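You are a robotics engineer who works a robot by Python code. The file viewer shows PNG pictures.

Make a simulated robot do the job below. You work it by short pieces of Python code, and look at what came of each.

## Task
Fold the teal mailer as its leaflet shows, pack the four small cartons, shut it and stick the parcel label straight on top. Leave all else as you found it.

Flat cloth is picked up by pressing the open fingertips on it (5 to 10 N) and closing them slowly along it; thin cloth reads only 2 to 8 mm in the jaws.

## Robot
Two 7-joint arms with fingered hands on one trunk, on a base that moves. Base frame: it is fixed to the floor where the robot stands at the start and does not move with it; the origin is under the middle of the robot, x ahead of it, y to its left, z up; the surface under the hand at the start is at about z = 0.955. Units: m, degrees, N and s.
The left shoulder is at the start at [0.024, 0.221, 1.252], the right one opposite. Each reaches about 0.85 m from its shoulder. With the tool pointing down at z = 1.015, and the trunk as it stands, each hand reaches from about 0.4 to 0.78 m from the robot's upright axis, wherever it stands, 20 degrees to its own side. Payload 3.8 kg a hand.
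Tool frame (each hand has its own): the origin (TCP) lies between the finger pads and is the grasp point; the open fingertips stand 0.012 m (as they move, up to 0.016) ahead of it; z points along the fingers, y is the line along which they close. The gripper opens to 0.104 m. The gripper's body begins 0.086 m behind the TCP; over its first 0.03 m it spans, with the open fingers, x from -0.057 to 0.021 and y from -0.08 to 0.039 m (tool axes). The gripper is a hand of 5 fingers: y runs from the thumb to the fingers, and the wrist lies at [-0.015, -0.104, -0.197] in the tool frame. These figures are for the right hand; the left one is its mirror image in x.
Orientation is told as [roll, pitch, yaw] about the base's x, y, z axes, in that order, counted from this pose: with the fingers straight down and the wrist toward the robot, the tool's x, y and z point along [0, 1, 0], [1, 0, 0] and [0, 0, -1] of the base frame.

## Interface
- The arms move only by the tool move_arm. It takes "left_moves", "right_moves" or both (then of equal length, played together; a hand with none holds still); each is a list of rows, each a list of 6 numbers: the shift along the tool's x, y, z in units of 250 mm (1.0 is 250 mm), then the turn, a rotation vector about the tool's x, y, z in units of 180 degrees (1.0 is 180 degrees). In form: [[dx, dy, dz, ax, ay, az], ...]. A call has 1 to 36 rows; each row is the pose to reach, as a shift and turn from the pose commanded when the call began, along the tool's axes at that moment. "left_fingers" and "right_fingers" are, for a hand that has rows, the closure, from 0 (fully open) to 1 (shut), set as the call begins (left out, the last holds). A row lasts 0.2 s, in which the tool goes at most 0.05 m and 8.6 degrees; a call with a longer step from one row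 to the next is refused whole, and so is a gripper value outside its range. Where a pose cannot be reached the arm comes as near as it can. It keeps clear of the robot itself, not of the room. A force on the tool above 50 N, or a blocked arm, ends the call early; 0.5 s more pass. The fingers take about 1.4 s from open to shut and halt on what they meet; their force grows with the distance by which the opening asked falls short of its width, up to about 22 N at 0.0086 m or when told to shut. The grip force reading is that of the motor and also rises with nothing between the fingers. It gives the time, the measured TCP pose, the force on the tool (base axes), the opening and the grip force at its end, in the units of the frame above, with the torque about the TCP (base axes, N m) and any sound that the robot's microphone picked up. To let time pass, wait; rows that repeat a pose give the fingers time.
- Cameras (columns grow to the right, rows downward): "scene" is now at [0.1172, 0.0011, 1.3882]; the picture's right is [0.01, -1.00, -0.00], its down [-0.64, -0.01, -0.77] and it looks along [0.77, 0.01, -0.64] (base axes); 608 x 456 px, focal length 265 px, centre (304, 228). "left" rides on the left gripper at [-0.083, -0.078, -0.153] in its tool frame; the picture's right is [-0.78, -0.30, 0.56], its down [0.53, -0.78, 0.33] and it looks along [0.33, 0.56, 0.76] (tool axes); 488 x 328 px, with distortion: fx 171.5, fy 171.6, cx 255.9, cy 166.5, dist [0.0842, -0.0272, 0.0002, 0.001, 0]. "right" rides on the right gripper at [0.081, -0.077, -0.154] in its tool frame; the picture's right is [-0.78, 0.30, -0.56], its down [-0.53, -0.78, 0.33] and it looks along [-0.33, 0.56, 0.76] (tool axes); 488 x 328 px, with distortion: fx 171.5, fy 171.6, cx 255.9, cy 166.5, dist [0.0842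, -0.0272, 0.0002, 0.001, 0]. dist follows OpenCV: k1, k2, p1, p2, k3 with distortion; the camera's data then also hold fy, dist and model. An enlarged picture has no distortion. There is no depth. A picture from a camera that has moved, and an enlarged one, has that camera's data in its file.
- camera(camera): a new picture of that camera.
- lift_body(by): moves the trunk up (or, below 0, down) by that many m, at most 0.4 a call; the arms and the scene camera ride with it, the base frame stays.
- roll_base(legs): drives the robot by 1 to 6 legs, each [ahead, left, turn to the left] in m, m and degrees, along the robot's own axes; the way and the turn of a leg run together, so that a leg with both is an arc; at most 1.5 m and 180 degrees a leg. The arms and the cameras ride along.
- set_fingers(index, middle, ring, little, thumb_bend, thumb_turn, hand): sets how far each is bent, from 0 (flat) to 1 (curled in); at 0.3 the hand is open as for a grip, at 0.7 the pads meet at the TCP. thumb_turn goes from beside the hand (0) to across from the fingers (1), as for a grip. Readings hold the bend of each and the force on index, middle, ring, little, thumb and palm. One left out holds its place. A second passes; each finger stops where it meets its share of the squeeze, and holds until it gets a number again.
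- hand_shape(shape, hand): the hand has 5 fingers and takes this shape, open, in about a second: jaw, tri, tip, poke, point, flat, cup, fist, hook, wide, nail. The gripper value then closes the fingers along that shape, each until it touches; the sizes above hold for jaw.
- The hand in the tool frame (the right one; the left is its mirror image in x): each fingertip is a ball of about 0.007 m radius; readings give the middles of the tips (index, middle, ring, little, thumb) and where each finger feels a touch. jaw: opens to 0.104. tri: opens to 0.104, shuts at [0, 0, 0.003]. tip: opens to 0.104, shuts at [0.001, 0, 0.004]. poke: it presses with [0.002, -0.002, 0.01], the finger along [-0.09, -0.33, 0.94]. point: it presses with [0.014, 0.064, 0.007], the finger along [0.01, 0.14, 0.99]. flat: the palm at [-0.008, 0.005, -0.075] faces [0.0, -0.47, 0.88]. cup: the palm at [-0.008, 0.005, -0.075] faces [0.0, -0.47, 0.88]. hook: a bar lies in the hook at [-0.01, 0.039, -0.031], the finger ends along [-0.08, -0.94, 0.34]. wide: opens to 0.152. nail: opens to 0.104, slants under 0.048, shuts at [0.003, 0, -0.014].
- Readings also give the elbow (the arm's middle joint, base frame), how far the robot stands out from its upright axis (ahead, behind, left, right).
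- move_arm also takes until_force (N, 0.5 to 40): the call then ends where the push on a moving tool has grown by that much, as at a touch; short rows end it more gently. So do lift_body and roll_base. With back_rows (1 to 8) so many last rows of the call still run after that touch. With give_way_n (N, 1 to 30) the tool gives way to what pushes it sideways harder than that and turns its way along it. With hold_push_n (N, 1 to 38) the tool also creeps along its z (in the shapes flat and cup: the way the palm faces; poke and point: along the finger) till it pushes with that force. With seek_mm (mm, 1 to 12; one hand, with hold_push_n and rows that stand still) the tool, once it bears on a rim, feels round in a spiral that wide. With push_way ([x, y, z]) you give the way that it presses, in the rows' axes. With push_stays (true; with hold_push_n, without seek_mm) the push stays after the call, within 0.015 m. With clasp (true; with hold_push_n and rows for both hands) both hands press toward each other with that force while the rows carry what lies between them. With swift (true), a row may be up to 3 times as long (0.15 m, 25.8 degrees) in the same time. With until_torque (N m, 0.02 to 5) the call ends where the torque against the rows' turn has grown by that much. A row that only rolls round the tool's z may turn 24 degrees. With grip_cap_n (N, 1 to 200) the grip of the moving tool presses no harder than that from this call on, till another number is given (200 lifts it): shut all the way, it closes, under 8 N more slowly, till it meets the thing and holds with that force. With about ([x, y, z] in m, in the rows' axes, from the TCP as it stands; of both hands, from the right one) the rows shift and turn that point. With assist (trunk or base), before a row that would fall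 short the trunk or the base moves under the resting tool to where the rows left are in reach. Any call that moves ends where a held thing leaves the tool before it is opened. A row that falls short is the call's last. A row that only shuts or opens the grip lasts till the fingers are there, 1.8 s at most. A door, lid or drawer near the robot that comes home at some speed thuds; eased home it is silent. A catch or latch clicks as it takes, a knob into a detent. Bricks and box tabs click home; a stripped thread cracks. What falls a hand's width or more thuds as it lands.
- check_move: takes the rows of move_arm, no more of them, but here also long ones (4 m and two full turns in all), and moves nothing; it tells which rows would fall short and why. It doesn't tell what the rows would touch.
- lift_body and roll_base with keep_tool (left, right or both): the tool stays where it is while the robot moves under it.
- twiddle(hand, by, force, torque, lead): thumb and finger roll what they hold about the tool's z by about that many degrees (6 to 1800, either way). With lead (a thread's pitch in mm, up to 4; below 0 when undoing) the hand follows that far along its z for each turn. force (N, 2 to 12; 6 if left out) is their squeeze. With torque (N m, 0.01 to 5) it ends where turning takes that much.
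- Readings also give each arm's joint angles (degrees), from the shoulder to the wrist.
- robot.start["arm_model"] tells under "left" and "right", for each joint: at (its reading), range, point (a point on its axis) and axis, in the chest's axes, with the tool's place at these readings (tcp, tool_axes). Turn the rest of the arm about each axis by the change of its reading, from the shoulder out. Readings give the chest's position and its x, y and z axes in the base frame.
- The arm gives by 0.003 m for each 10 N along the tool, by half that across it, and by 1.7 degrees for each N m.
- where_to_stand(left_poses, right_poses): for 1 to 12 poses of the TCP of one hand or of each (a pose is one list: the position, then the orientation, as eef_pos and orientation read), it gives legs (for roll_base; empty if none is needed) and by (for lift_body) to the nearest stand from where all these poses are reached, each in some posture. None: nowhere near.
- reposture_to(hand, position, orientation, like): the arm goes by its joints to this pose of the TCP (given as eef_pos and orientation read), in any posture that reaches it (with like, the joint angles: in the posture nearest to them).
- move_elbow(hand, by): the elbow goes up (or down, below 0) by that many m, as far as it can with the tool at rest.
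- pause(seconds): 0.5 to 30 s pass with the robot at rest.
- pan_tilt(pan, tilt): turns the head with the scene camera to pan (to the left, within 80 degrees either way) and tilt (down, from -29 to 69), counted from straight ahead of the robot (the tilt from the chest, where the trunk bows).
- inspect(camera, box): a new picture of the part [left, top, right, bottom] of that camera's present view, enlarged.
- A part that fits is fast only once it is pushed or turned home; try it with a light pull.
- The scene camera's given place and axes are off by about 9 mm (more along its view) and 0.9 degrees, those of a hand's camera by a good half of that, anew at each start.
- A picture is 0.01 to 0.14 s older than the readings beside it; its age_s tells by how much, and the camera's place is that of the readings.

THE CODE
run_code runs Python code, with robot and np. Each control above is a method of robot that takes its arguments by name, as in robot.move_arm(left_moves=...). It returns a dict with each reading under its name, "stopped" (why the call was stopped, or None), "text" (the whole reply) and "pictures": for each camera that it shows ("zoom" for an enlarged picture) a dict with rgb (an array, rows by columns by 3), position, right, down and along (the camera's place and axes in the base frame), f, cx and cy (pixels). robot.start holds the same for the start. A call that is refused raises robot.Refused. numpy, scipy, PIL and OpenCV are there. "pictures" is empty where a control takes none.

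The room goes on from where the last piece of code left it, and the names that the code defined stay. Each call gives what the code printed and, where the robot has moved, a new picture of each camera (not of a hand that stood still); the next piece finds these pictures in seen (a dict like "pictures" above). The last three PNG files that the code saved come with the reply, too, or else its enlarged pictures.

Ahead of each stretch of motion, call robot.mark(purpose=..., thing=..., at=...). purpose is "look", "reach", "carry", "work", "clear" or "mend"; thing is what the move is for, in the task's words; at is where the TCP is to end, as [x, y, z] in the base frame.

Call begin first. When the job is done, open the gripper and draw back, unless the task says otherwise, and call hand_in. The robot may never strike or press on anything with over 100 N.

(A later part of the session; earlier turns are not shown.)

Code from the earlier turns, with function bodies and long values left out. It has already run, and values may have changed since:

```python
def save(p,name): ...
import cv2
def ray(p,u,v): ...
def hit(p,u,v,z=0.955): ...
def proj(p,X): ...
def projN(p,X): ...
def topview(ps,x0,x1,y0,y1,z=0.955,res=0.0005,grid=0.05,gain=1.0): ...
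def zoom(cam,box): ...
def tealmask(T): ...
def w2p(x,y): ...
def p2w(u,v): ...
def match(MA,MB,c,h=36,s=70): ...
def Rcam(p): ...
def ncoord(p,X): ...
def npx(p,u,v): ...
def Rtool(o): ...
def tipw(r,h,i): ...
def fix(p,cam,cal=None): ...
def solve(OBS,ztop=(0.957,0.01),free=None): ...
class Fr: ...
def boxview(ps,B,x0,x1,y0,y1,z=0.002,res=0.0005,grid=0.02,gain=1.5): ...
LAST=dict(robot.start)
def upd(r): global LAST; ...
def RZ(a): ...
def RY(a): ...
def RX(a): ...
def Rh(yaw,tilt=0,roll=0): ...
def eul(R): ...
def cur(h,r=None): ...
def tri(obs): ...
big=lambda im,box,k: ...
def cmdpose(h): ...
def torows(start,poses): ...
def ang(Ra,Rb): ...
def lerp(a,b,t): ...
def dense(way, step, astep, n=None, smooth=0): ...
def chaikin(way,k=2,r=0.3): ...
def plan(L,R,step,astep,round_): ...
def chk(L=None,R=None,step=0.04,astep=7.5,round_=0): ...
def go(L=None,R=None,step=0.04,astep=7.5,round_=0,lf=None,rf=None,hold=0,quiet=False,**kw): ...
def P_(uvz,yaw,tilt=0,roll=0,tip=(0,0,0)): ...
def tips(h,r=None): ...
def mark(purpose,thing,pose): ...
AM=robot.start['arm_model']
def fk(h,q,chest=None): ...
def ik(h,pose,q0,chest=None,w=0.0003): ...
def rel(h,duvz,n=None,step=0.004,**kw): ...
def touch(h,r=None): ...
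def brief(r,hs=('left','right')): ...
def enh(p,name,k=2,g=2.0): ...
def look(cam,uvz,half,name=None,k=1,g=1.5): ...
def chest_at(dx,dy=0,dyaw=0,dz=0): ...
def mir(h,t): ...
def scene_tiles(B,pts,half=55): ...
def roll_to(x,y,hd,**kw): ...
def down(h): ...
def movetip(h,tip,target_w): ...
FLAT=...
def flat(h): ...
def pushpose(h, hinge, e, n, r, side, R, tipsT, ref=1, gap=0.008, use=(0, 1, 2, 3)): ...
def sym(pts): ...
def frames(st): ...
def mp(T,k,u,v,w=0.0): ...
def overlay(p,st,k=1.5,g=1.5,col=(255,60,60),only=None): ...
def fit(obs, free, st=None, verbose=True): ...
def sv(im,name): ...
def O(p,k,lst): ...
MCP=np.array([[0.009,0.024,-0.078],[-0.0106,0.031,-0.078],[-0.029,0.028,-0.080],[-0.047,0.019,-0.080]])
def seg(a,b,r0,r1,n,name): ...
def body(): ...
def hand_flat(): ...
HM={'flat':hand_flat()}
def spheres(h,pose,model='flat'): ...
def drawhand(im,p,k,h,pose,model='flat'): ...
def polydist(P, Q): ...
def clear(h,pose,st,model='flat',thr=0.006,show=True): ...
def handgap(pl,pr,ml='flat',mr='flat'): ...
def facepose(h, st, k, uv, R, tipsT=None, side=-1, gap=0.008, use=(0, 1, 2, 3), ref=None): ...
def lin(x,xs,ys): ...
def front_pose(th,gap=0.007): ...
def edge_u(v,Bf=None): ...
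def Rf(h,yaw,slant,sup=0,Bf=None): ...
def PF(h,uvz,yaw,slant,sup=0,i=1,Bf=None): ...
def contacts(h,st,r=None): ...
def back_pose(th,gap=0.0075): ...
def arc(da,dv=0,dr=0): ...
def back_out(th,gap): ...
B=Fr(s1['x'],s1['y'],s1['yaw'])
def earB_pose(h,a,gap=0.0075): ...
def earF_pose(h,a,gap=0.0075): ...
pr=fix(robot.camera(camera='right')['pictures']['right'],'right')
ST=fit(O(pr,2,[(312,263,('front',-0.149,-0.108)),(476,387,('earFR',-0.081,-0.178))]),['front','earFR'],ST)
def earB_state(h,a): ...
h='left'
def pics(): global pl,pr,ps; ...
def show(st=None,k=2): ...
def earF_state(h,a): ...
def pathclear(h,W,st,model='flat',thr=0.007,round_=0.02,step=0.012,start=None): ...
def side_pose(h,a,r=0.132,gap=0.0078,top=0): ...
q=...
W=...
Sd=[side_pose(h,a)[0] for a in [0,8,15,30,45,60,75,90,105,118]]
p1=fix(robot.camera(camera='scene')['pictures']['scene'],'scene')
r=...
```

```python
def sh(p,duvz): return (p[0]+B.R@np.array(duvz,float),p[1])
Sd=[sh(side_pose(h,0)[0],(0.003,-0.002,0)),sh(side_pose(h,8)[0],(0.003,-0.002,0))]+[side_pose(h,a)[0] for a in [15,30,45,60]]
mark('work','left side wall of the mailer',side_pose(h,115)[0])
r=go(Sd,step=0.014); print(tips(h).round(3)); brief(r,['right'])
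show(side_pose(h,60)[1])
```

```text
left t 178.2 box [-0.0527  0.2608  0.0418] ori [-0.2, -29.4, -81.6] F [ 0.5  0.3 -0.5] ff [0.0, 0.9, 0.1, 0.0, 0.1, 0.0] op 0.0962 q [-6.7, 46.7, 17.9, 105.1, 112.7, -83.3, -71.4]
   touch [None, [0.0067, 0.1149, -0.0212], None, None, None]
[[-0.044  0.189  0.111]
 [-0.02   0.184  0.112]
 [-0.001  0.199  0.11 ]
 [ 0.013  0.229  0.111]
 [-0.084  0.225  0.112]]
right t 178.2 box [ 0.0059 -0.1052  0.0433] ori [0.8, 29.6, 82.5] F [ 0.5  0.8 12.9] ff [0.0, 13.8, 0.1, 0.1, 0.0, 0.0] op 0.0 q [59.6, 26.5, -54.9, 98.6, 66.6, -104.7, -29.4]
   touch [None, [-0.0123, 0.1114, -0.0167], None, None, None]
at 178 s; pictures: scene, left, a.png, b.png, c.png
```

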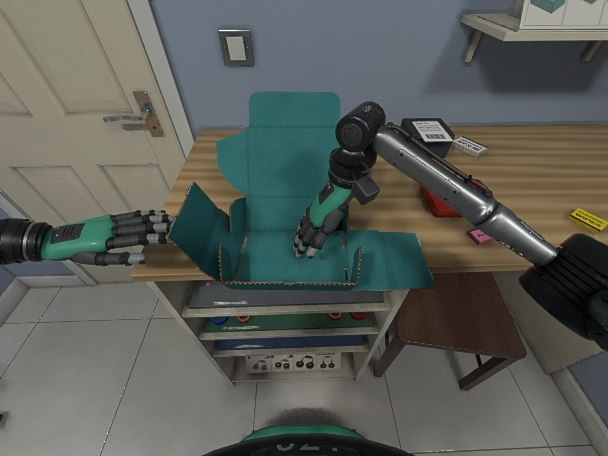

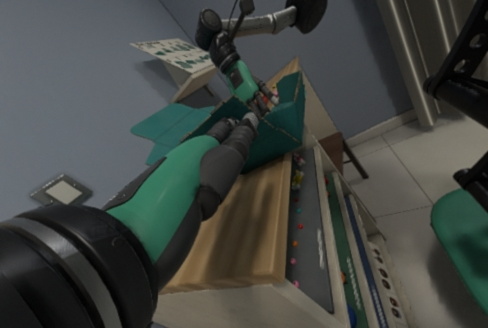

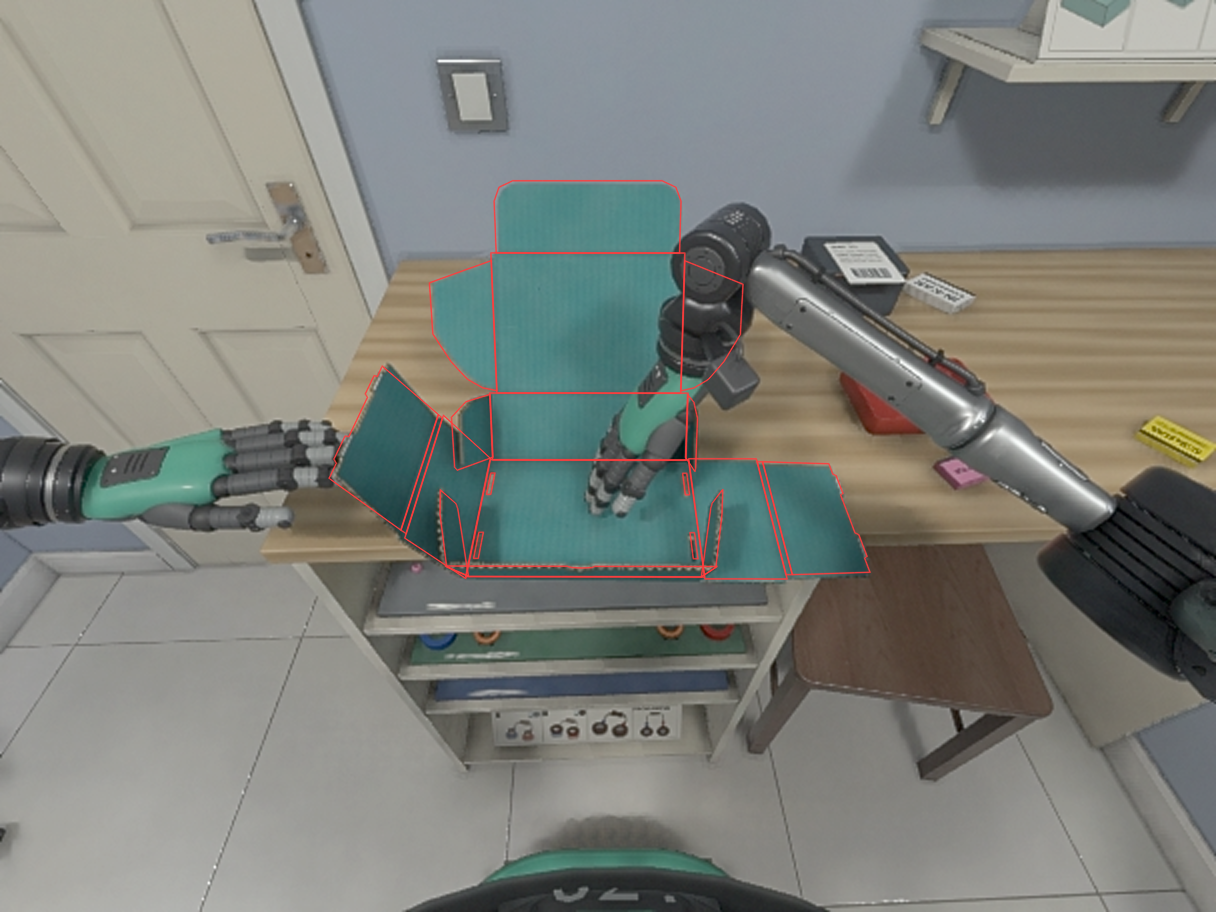

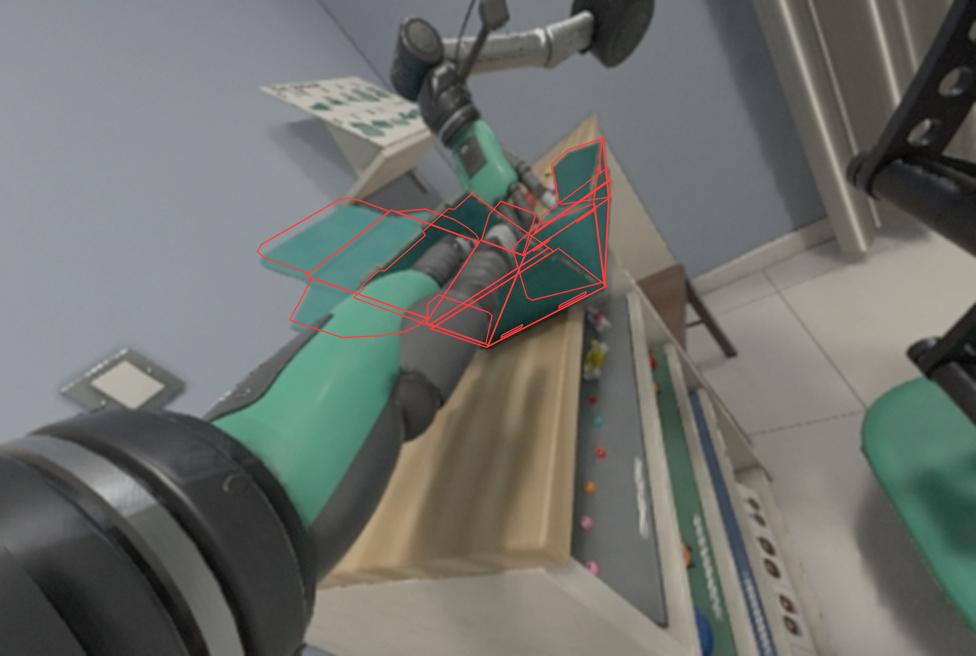

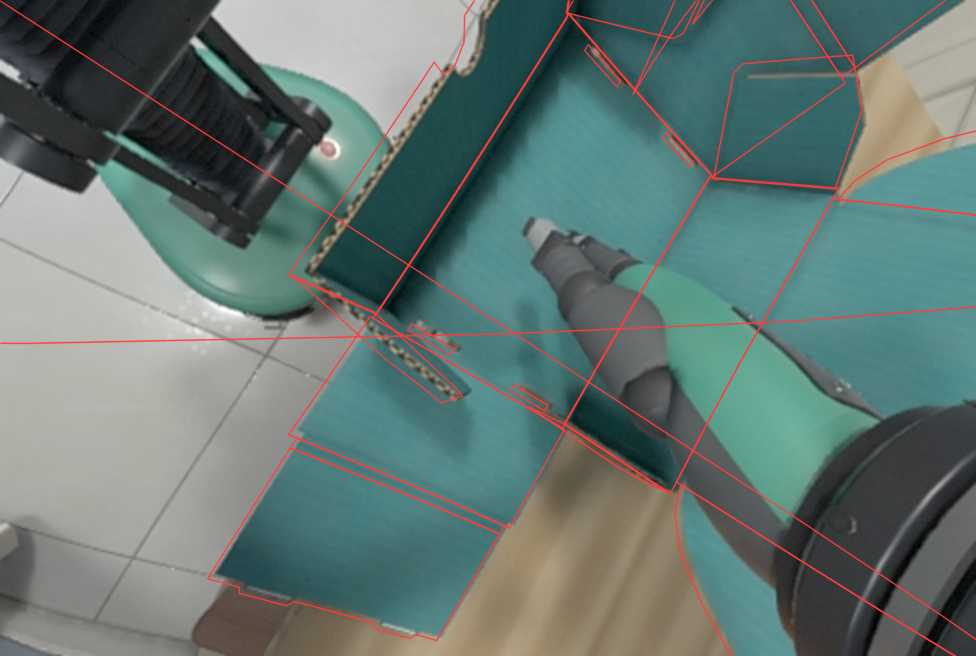

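```python
ST.update(sideL=55.,earBL=78.,earFL=78.)
Sd=[side_pose(h,a)[0] for a in [75,90,105,115]]
LH=PF(h,(0.003,0.027,0.022),-88,64)
W=[PF(h,(-0.008,0.10,0.146),-86,32),PF(h,(-0.006,0.128,0.158),-86,32),PF(h,(-0.004,0.115,0.172),-86,36),PF(h,(0.0,0.06,0.14),-88,46),PF(h,(0.003,0.032,0.07),-88,60),LH]
pathclear(h,W,ST,start=Sd[-1],round_=0.012,thr=0.01)
print([handgap(w,cur('right')) for w in W])
chk(Sd+W);
```

```text
[(0.133, 'middle', 'palm'), (0.162, 'middle', 'palm'), (0.154, 'middle', 'palm'), (0.092, 'middle', 'palm'), (0.043, 'middle', 'middle'), (0.023, 'middle', 'middle')]
11 rows: every row is in reach
left fingertips at the last pose, as now bent (base frame): [[0.354, 0.208, 0.988], [0.375, 0.199, 0.979], [0.398, 0.204, 0.987], [0.42, 0.216, 1.007], [0.328, 0.236, 1.025]]
at 178 s; pictures: scene
```

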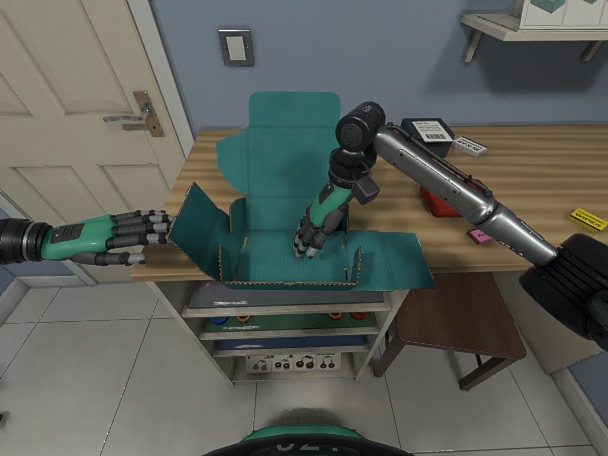

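```python
r=go(Sd,step=0.016); print(tips(h).round(3)); brief(r,['right'])
show(dict(side_pose(h,105,top=20)[1],earFL=110,earBL=110))
```

```text
left t 180.4 box [-0.0277  0.1678  0.0952] ori [0.3, -5.9, -94.6] F [0.4 2.2 1.4] ff [0.0, 1.8, 0.0, 0.0, 0.0, 0.0] op 0.0962 q [31.6, 50.7, -16.7, 111.9, 97.0, -90.1, -48.5]
   touch [None, [0.0082, 0.1134, -0.0179], None, None, None]
[[-0.034  0.074  0.13 ]
 [-0.012  0.065  0.126]
 [ 0.01   0.075  0.129]
 [ 0.03   0.098  0.139]
 [-0.066  0.114  0.149]]
right t 180.4 box [ 0.0063 -0.1052  0.0432] ori [0.8, 29.6, 82.4] F [ 1.4 -0.1 14.5] ff [0.0, 14.0, 0.1, 0.1, 0.0, 0.0] op 0.0 q [59.6, 26.5, -54.9, 98.6, 66.5, -104.6, -29.4]
   touch [None, [-0.0118, 0.1119, -0.0155], None, None, None]
at 180 s; pictures: scene, left, a.png, b.png, c.png
```

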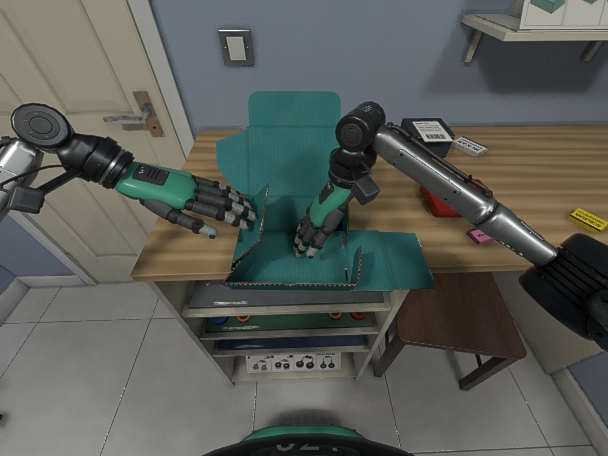

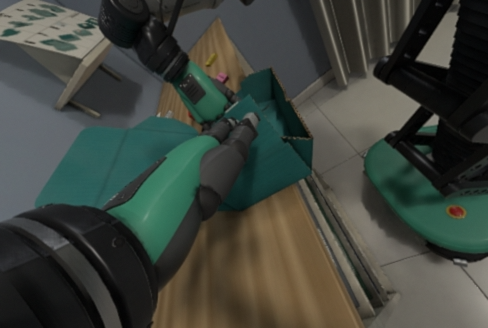

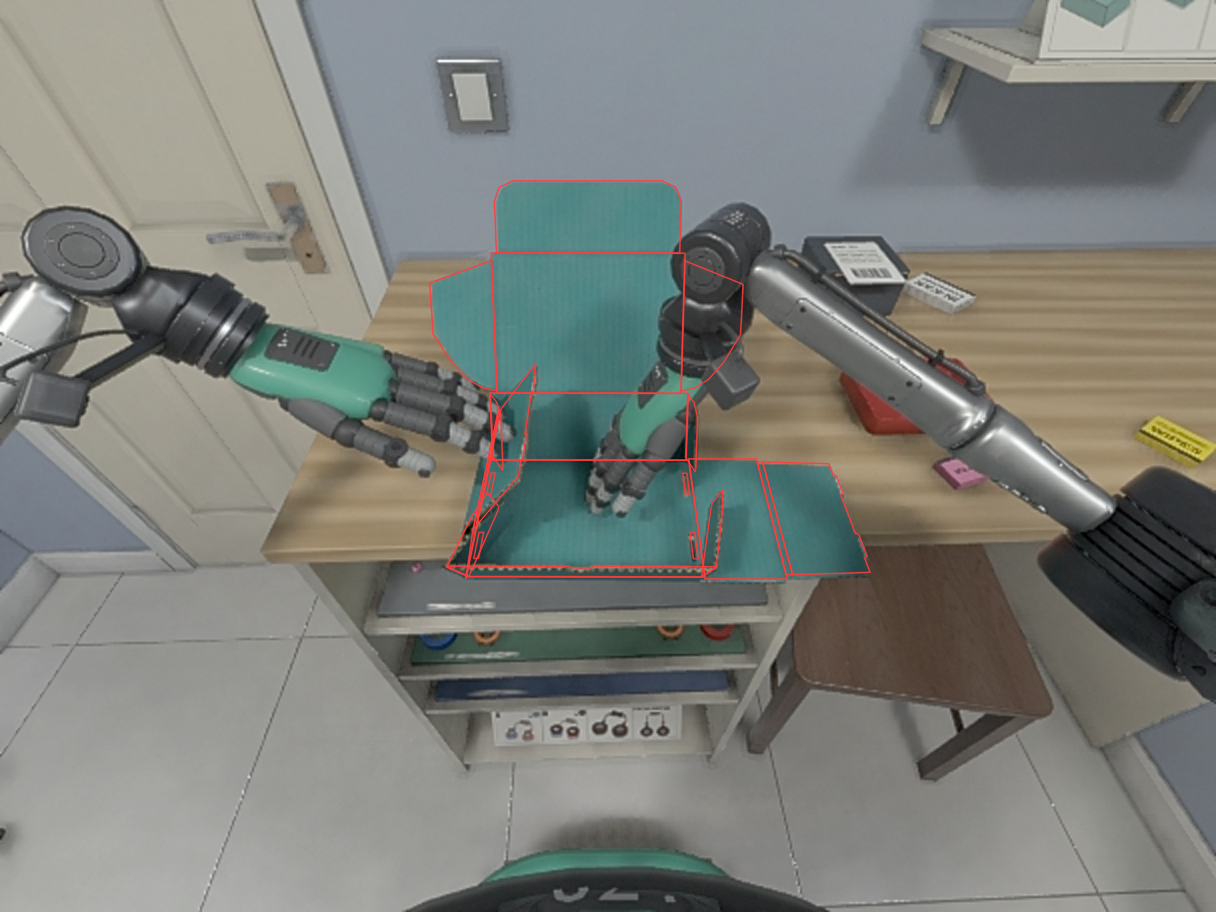

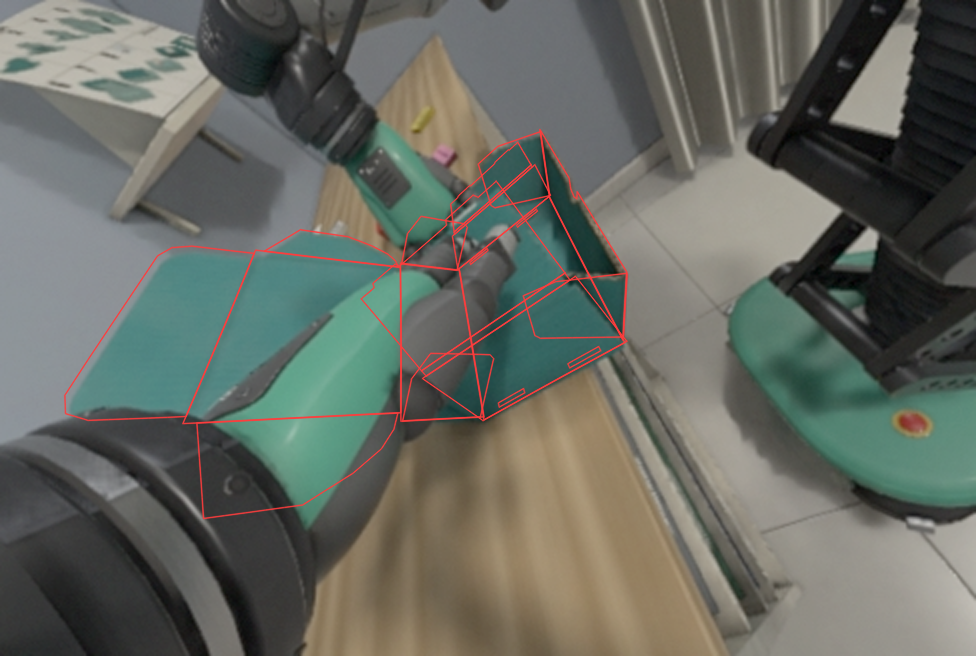

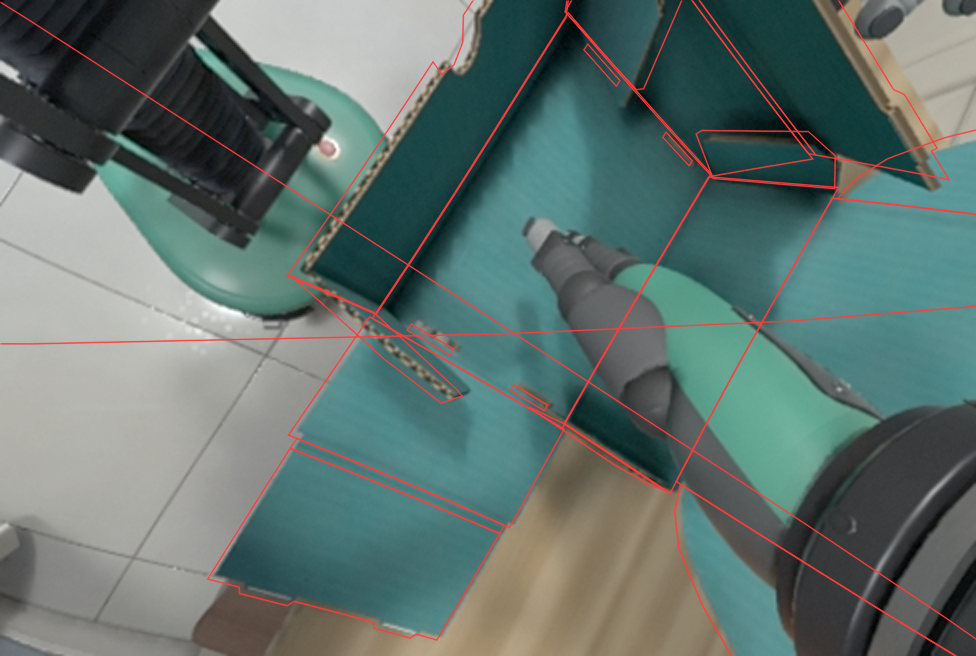

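```python
mark('reach','floor of the mailer',LH)
r=go(W,step=0.025,round_=0.012); print(tips(h).round(3))
show()
```

```text
left t 183.2 box [-0.0122  0.1287  0.0531] ori [-0.1, 26.4, -95.0] F [-0.5  0.3  0.4] ff [0.0, 0.0, 0.0, 0.0, 0.0, 0.1] op 0.0962 q [57.8, 40.8, -52.5, 107.9, 74.5, -100.3, -32.0]
[[-0.019  0.031  0.033]
 [ 0.003  0.026  0.023]
 [ 0.025  0.032  0.031]
 [ 0.046  0.046  0.052]
 [-0.05   0.055  0.071]]
at 183 s; pictures: scene, left, a.png, b.png, c.png
```

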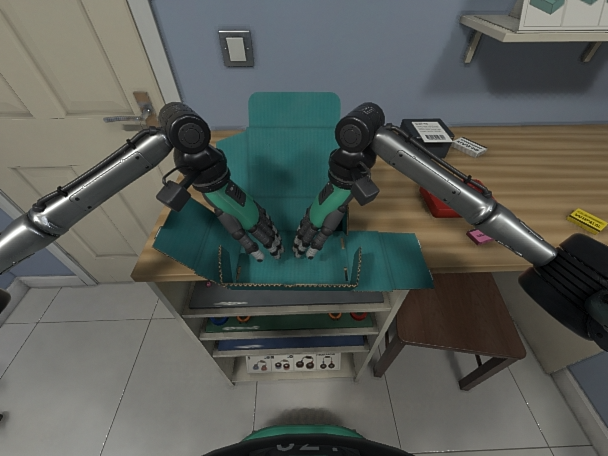

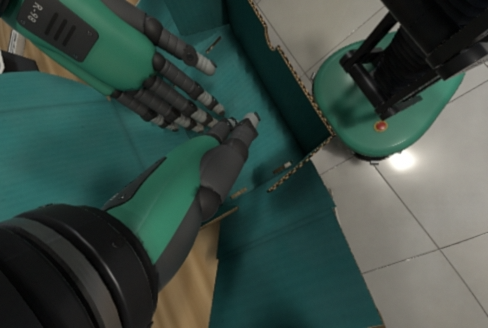

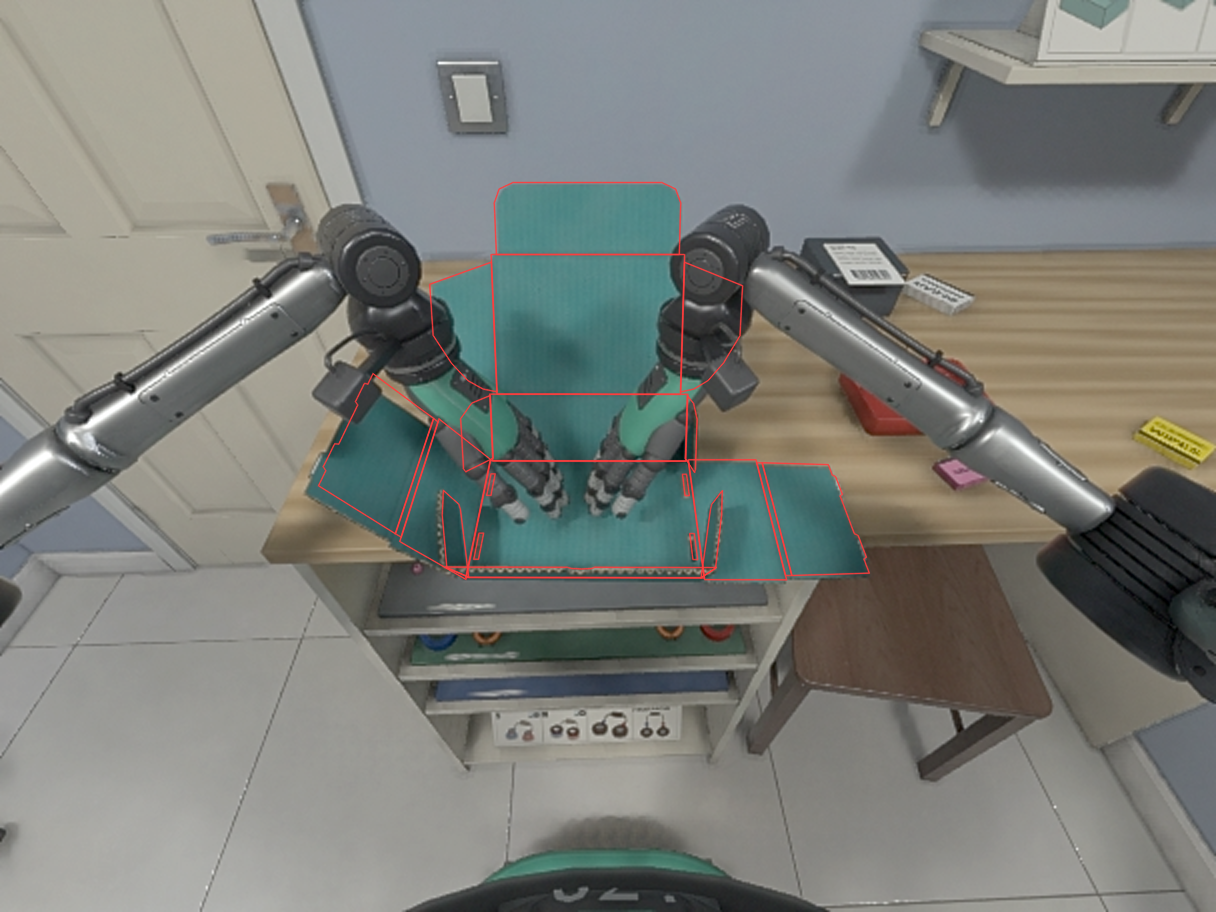

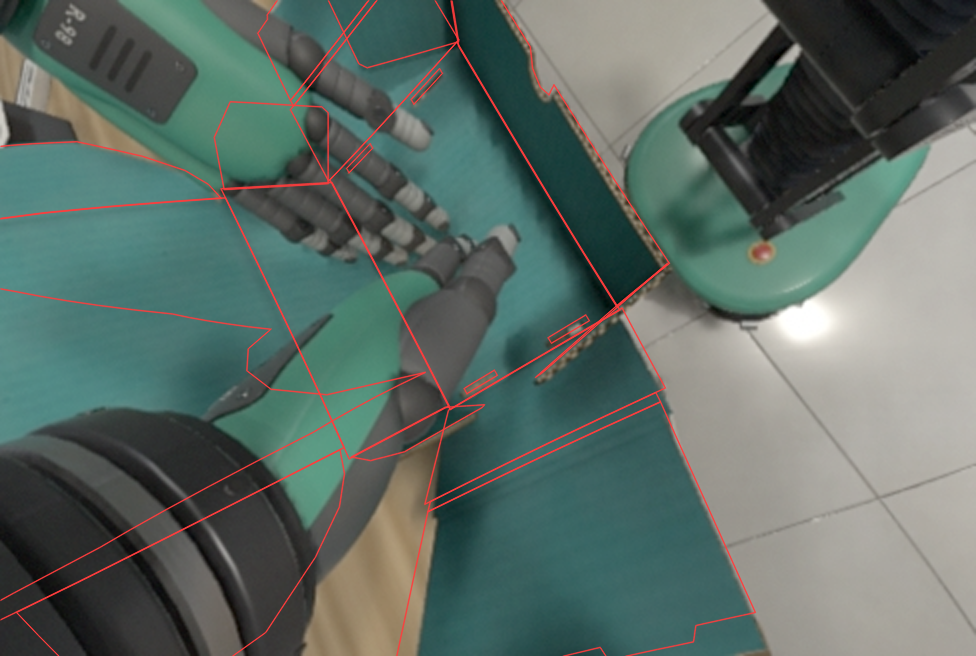

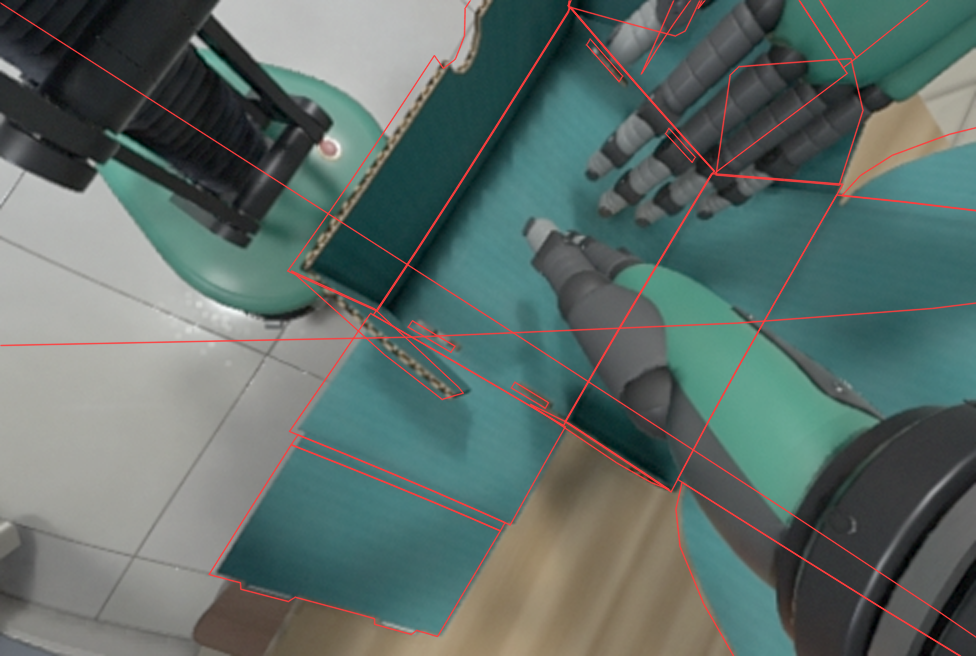

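```python
ST.update(sideL=46.)
mark('work','floor of the mailer',PF(h,(0.003,0.027,0.008),-88,64))
r=rel('left',(0,0,-0.021),step=0.004,until_force=10)
r=upd(robot.move_arm(left_moves=[[0]*6]*3,hold_push_n=17,push_way=down('left'),push_stays=True)); brief(r)
print(tips('left').round(3)); print(LAST['right_finger bends'] if 'right_finger bends' in LAST else [k for k in LAST if k.startswith('right')])
```

```text
left t 184.9 box [-0.012   0.1295  0.0361] ori [0.0, 25.3, -94.9] F [-1.7  1.3  6.2] ff [0.0, 6.5, 0.0, 0.0, 0.0, 0.0] op 0.0962 q [55.7, 41.6, -52.8, 107.6, 73.4, -97.6, -33.5]
   touch [None, [0.0097, 0.109, -0.0156], None, None, None]
left t 186.1 box [-0.0104  0.1283  0.032 ] ori [0.4, 24.1, -94.9] F [-1.3  5.2 12.8] ff [0.0, 13.5, 0.0, 0.0, 0.0, 0.0] op 0.0962 q [54.8, 42.1, -52.2, 107.6, 73.6, -96.0, -34.3]
   touch [None, [0.01, 0.1099, -0.0171], None, None, None]
right t 186.1 box [ 0.0051 -0.1063  0.0431] ori [1.0, 29.9, 82.5] F [ 1.6  0.3 13.2] ff [0.0, 13.2, 0.1, 0.1, 0.0, 0.1] op 0.0 q [59.5, 26.4, -55.1, 98.4, 66.4, -104.6, -29.4]
   touch [None, [-0.0125, 0.1104, -0.0166], None, None, None]
[[-0.017  0.03   0.016]
 [ 0.004  0.025  0.007]
 [ 0.027  0.031  0.014]
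 [ 0.047  0.046  0.034]
 [-0.048  0.055  0.052]]
['right_eef_pos', 'right_orientation', 'right_wrist_force', 'right_mean force', 'right_still pressing with', 'right_moment', 'right_opening', 'right_grip_force', 'right_shape', 'right_bend', 'right_finger forces', 'right_fingertips', 'right_touch', 'right_joint angles', 'right_elbow']
at 186 s; pictures: scene, left
```

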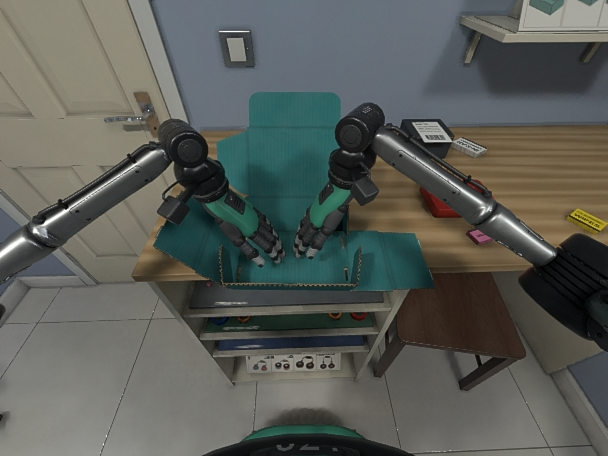

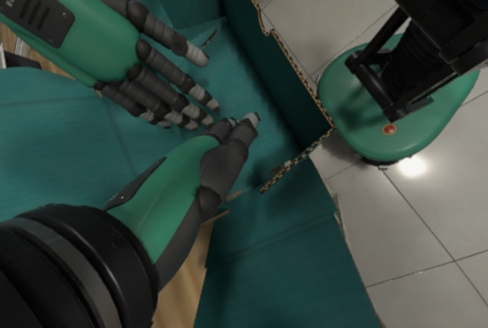

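```python
print(LAST['right_bend'],LAST['right_shape'])
def Rs(yaw=0,tilt=15,roll=0):
    # right hand, handshake from the right end: z along +v, y along +u, x up
    M=np.array([[0,1,0],[0,0,1],[1,0,0.]])
    return B.R@RZ(yaw)@RX(-tilt)@RY(roll)@M
print(np.linalg.det(Rs()),B.R.T@Rs())
def finger(i,tip,a=40,b=20):
    m=MCP[i]; tip=np.array(tip,float); d=tip-m; L=np.hypot(d[1],d[2]); l=np.array([0.047,0.029,0.0235]); l=l*np.linalg.norm(FLAT[i]-m)/l.sum()
    best=None
    for k in np.linspace(0,2.6,131):
        an=np.radians([0,-a*k,-(a+b)*k]); c=(l*np.exp(1j*an)).sum()
        if best is None or abs(abs(c)-L)<best[0]: best=(abs(abs(c)-L),an,c)
    _,an,c=best; z=np.cumsum(l*np.exp(1j*an))*(d[2]+1j*d[1])/c; s=np.cumsum(l)/l.sum()
    J=[m]+[m+np.array([d[0]*s[j],z[j].imag,z[j].real]) for j in range(3)]
    n=['index','middle','ring','little'][i]
    return seg(J[0],J[1],0.0105,0.0095,6,n)+seg(J[1],J[2],0.0095,0.0085,4,n)+seg(J[2],J[3],0.0082,0.007,4,n)
print([(np.round(s[0],3),round(s[1],4)) for s in HM['flat'] if s[2]=='thumb'])
h='right'
STG=(B.w((0.0,-0.20,0.085)),Rs(0,15))
W=[PF(h,(0.016,-0.006,0.06),92,66),PF(h,(0.012,-0.04,0.11),90,58),PF(h,(0.02,-0.12,0.125),80,40,25),PF(h,(0.04,-0.19,0.10),68,22,65)]
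pathclear(h,W,ST,round_=0.02,thr=0.008)
print([handgap(cur('left'),w) for w in W])
r=chk(R=W+[STG])
```

```text
[0.0, 0.0, 0.0, 0.01, 0.7, 0.0] flat
1.0 [[-0.      1.     -0.    ]
 [ 0.2588 -0.      0.9659]
 [ 0.9659  0.     -0.2588]]
[(array([ 0.018, -0.033, -0.112]), np.float64(0.012)), (array([ 0.024, -0.023, -0.107]), np.float64(0.0122)), (array([ 0.029, -0.012, -0.101]), np.float64(0.0125)), (array([ 0.034, -0.002, -0.096]), np.float64(0.0128)), (array([ 0.04 ,  0.008, -0.09 ]), np.float64(0.013)), (array([ 0.04 ,  0.008, -0.09 ]), np.float64(0.011)), (array([ 0.041,  0.018, -0.081]), np.float64(0.011)), (array([ 0.041,  0.028, -0.073]), np.float64(0.011)), (array([ 0.042,  0.038, -0.064]), np.float64(0.011)), (array([ 0.042,  0.038, -0.064]), np.float64(0.01)), (array([ 0.041,  0.044, -0.058]), np.float64(0.0093)), (array([ 0.041,  0.051, -0.053]), np.float64(0.0087)), (array([ 0.04 ,  0.058, -0.047]), np.float64(0.008))]
0 [ 0.016 -0.006  0.015] {'base/middle': 5, 'table/middle': 7}
[(0.038, 'middle', 'middle'), (0.089, 'middle', 'middle'), (0.168, 'middle', 'middle'), (0.222, 'middle', 'middle')]
20 rows: every row is in reach
right fingertips at the last pose, as now bent (base frame): [[0.439, -0.056, 1.06], [0.448, -0.059, 1.036], [0.439, -0.069, 1.017], [0.413, -0.086, 1.0], [0.398, -0.064, 1.095]]
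at 186 s; pictures: scene
```

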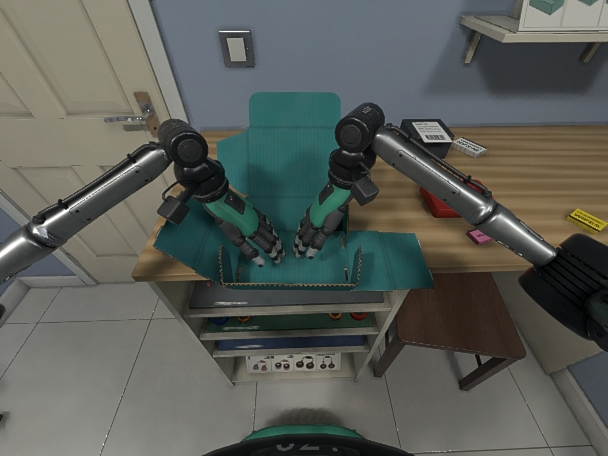

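```python
STG=(B.w((0.02,-0.19,0.08)),Rs(0,15))
mark('reach','front and back walls of the mailer',STG)
r=go(R=W+[STG],step=0.04,round_=0.02,grip_cap_n=10)
r=upd(robot.hand_shape(shape='wide',hand='right')); brief(r); print(r['right_bend'],r['right_fingertips'])
```

```text
right t 191.5 box [ 0.0192 -0.1879  0.0821] ori [72.4, 0.8, -6.7] F [-0.7  1.   0. ] ff [0.0, 0.0, 0.1, 0.0, 0.1, 0.1] op 0.0 q [-4.5, 66.1, -10.4, 114.7, 128.3, -26.2, 8.1]
left t 192.4 box [-0.0093  0.1281  0.0313] ori [0.4, 23.2, -95.0] F [-1.3  4.4 17.6] ff [0.0, 16.9, 0.0, 0.0, 0.1, 0.1] op 0.0962 q [54.4, 42.4, -51.9, 107.9, 73.9, -95.4, -34.6]
   touch [None, [0.0102, 0.1093, -0.016], None, None, None]
right t 192.4 box [ 0.0191 -0.1882  0.0821] ori [72.3, 0.8, -6.7] F [-0.1 -0.3 -0.1] ff [0.0, 0.0, 0.1, 0.0, 0.1, 0.1] op 0.127 q [-4.5, 66.1, -10.4, 114.8, 128.3, -26.2, 8.1]
[0.13, 0.15, 0.12, 0.0, 0.03, 0.76] [[0.0067, 0.0841, -0.0148], [-0.0109, 0.0849, -0.0134], [-0.0282, 0.0851, -0.0182], [-0.0472, 0.0786, -0.0378], [0.0117, -0.0735, -0.0082]]
at 193 s; pictures: scene, right
```

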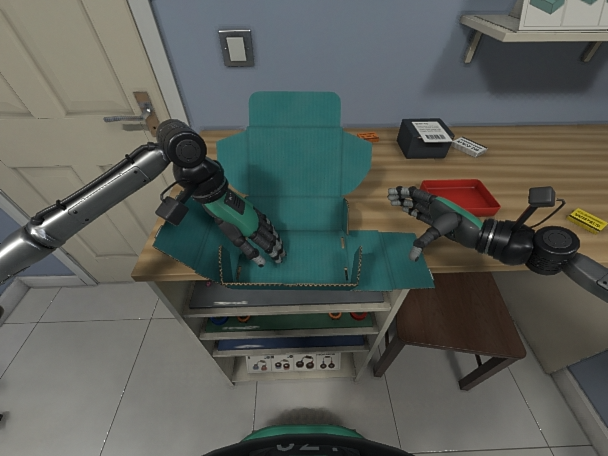

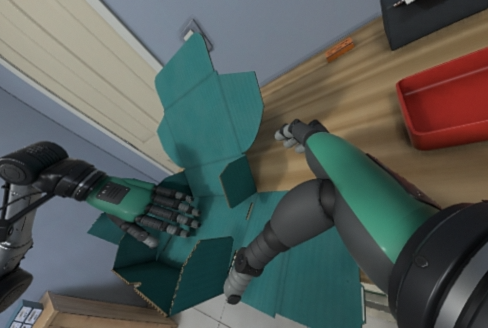

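```python
r=robot.camera(camera='scene'); print('right_bend' in r)
if 'right_bend' not in r: r=robot.pause(seconds=0.5)
upd(r); print(r['right_bend'],r['right_fingertips'])
TW=np.array(r['right_fingertips'])
def thumb(tip,base=(0.012,-0.035,-0.108),bulge=0.008):
    b=np.array(base); t=np.array(tip,float); d=t-b; n=np.array([0,-d[2],d[1]]); n/=np.linalg.norm(n)
    J=[b,b+0.47*d+bulge*n,b+0.77*d+bulge*0.8*n,t]
    return seg(J[0],J[1],0.013,0.013,5,'thumb')+seg(J[1],J[2],0.011,0.011,4,'thumb')+seg(J[2],J[3],0.0095,0.0075,4,'thumb')
def model(T): return body()+sum([finger(i,T[i]) for i in range(4)],[])+thumb(T[4])
HM['wide']=model(TW)
z=look('scene',(0.02,-0.25,0.09),75); im=np.clip(255*(z['rgb']/255.)**(1/1.5),0,255).astype(np.uint8); im=cv2.resize(im,None,fx=2,fy=2,interpolation=cv2.INTER_CUBIC)
sv(im,'a.png'); sv(drawhand(im.copy(),z,2,'right',cur('right'),'wide'),'b.png')
```

```text
False
[0.14, 0.16, 0.12, 0.0, 0.0, 1.0] [[0.0057, 0.0821, -0.0137], [-0.0117, 0.0831, -0.0139], [-0.0281, 0.0842, -0.0163], [-0.0462, 0.0782, -0.0382], [-0.0008, -0.0839, -0.0153]]
at 193 s; pictures: scene, a.png, b.png
```

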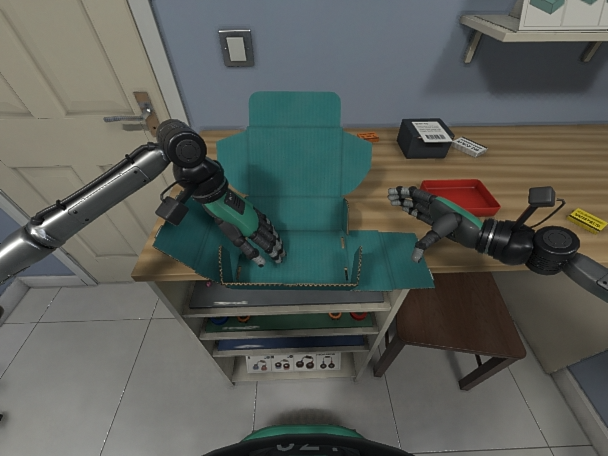

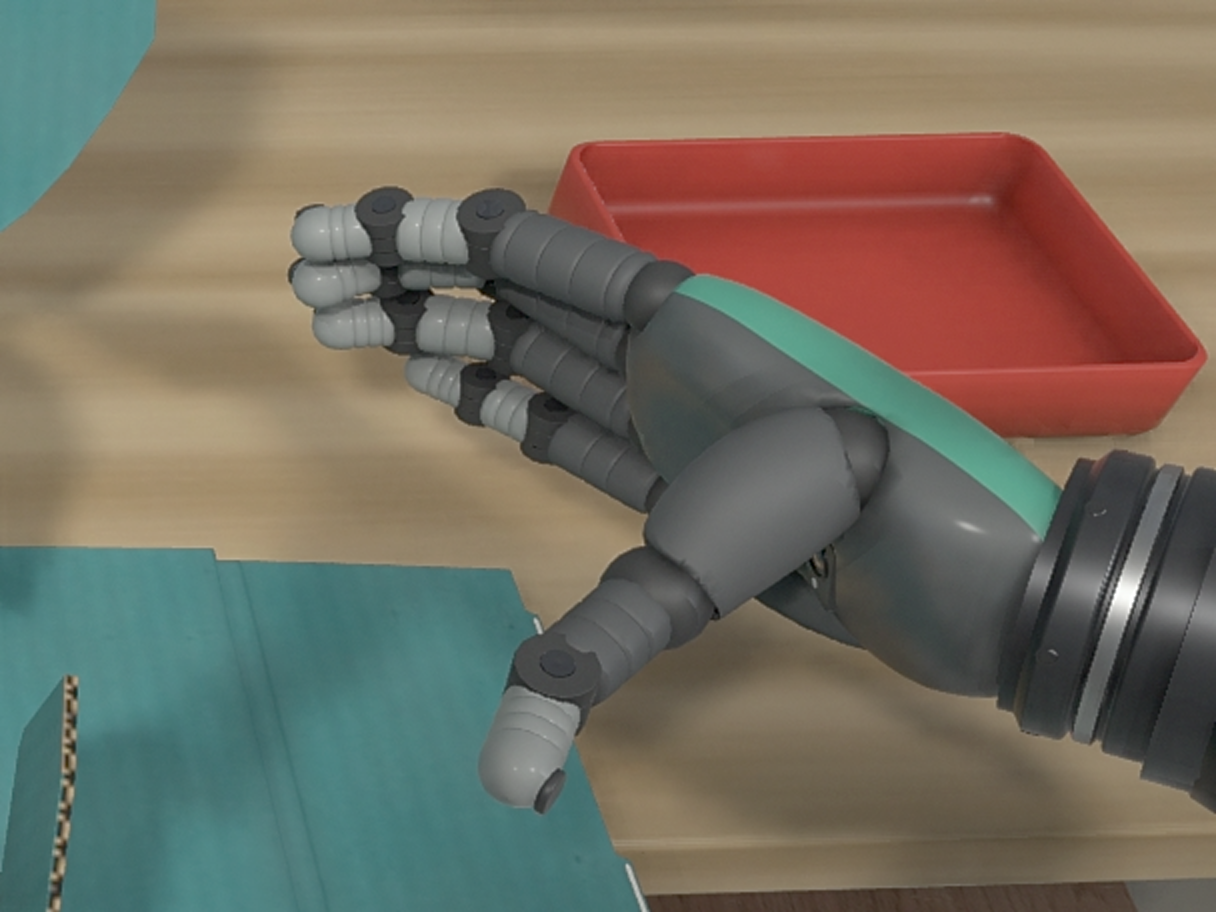

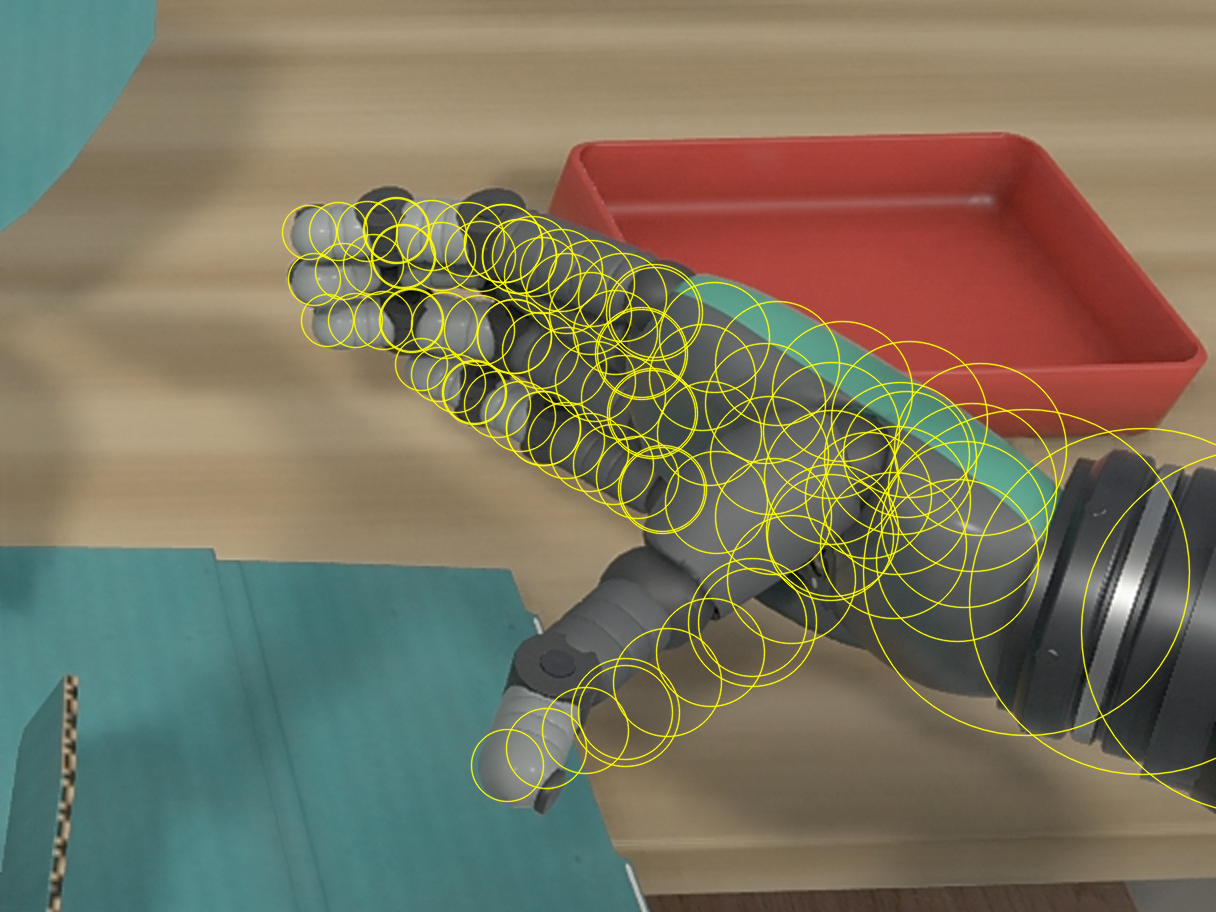

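```python
p,R=cur('right')
def toolpt(z,px,py,k,h,x0):
    p,R=cur(h); o,d=ray(z,px/k,py/k); o=R.T@(o-p); d=R.T@d; return (o+d*(x0-o[0])/d[0]).round(4)
print([toolpt(z,*q,2,'right',x) for q,x in (((845,455),0.006),((660,600),0.003),((553,690),0.001),((520,765),-0.001))])
print([toolpt(z,*q,2,'right',x) for q,x in (((660,295),0.008),((495,235),0.007),((385,230),0.006),((318,233),0.0057))])
r=upd(robot.set_fingers(thumb_bend=0.25,thumb_turn=0.8,hand='right')); print(r['right_bend'],r['right_fingertips'])
z=look('scene',(0.02,-0.25,0.09),75); im=np.clip(255*(z['rgb']/255.)**(1/1.5),0,255).astype(np.uint8); im=cv2.resize(im,None,fx=2,fy=2,interpolation=cv2.INTER_CUBIC); sv(im,'a.png')
pics(); sv(overlay(pr,ST,2),'b.png')
```

```text
[array([ 0.006 , -0.0267, -0.0998]), array([ 0.003 , -0.0527, -0.0545]), array([ 0.001 , -0.0687, -0.0285]), array([-0.001 , -0.0841, -0.0176])]
[array([ 0.008 ,  0.03  , -0.0812]), array([ 0.007 ,  0.0638, -0.054 ]), array([ 0.006 ,  0.0759, -0.0309]), array([ 0.0057,  0.081 , -0.0156])]
[0.14, 0.16, 0.12, 0.0, 0.26, 0.96] [[0.0057, 0.0821, -0.0137], [-0.0117, 0.0831, -0.0139], [-0.0281, 0.0842, -0.0163], [-0.0462, 0.0782, -0.0382], [0.0072, -0.0661, -0.0012]]
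at 194 s; pictures: scene, right, a.png, b.png
```

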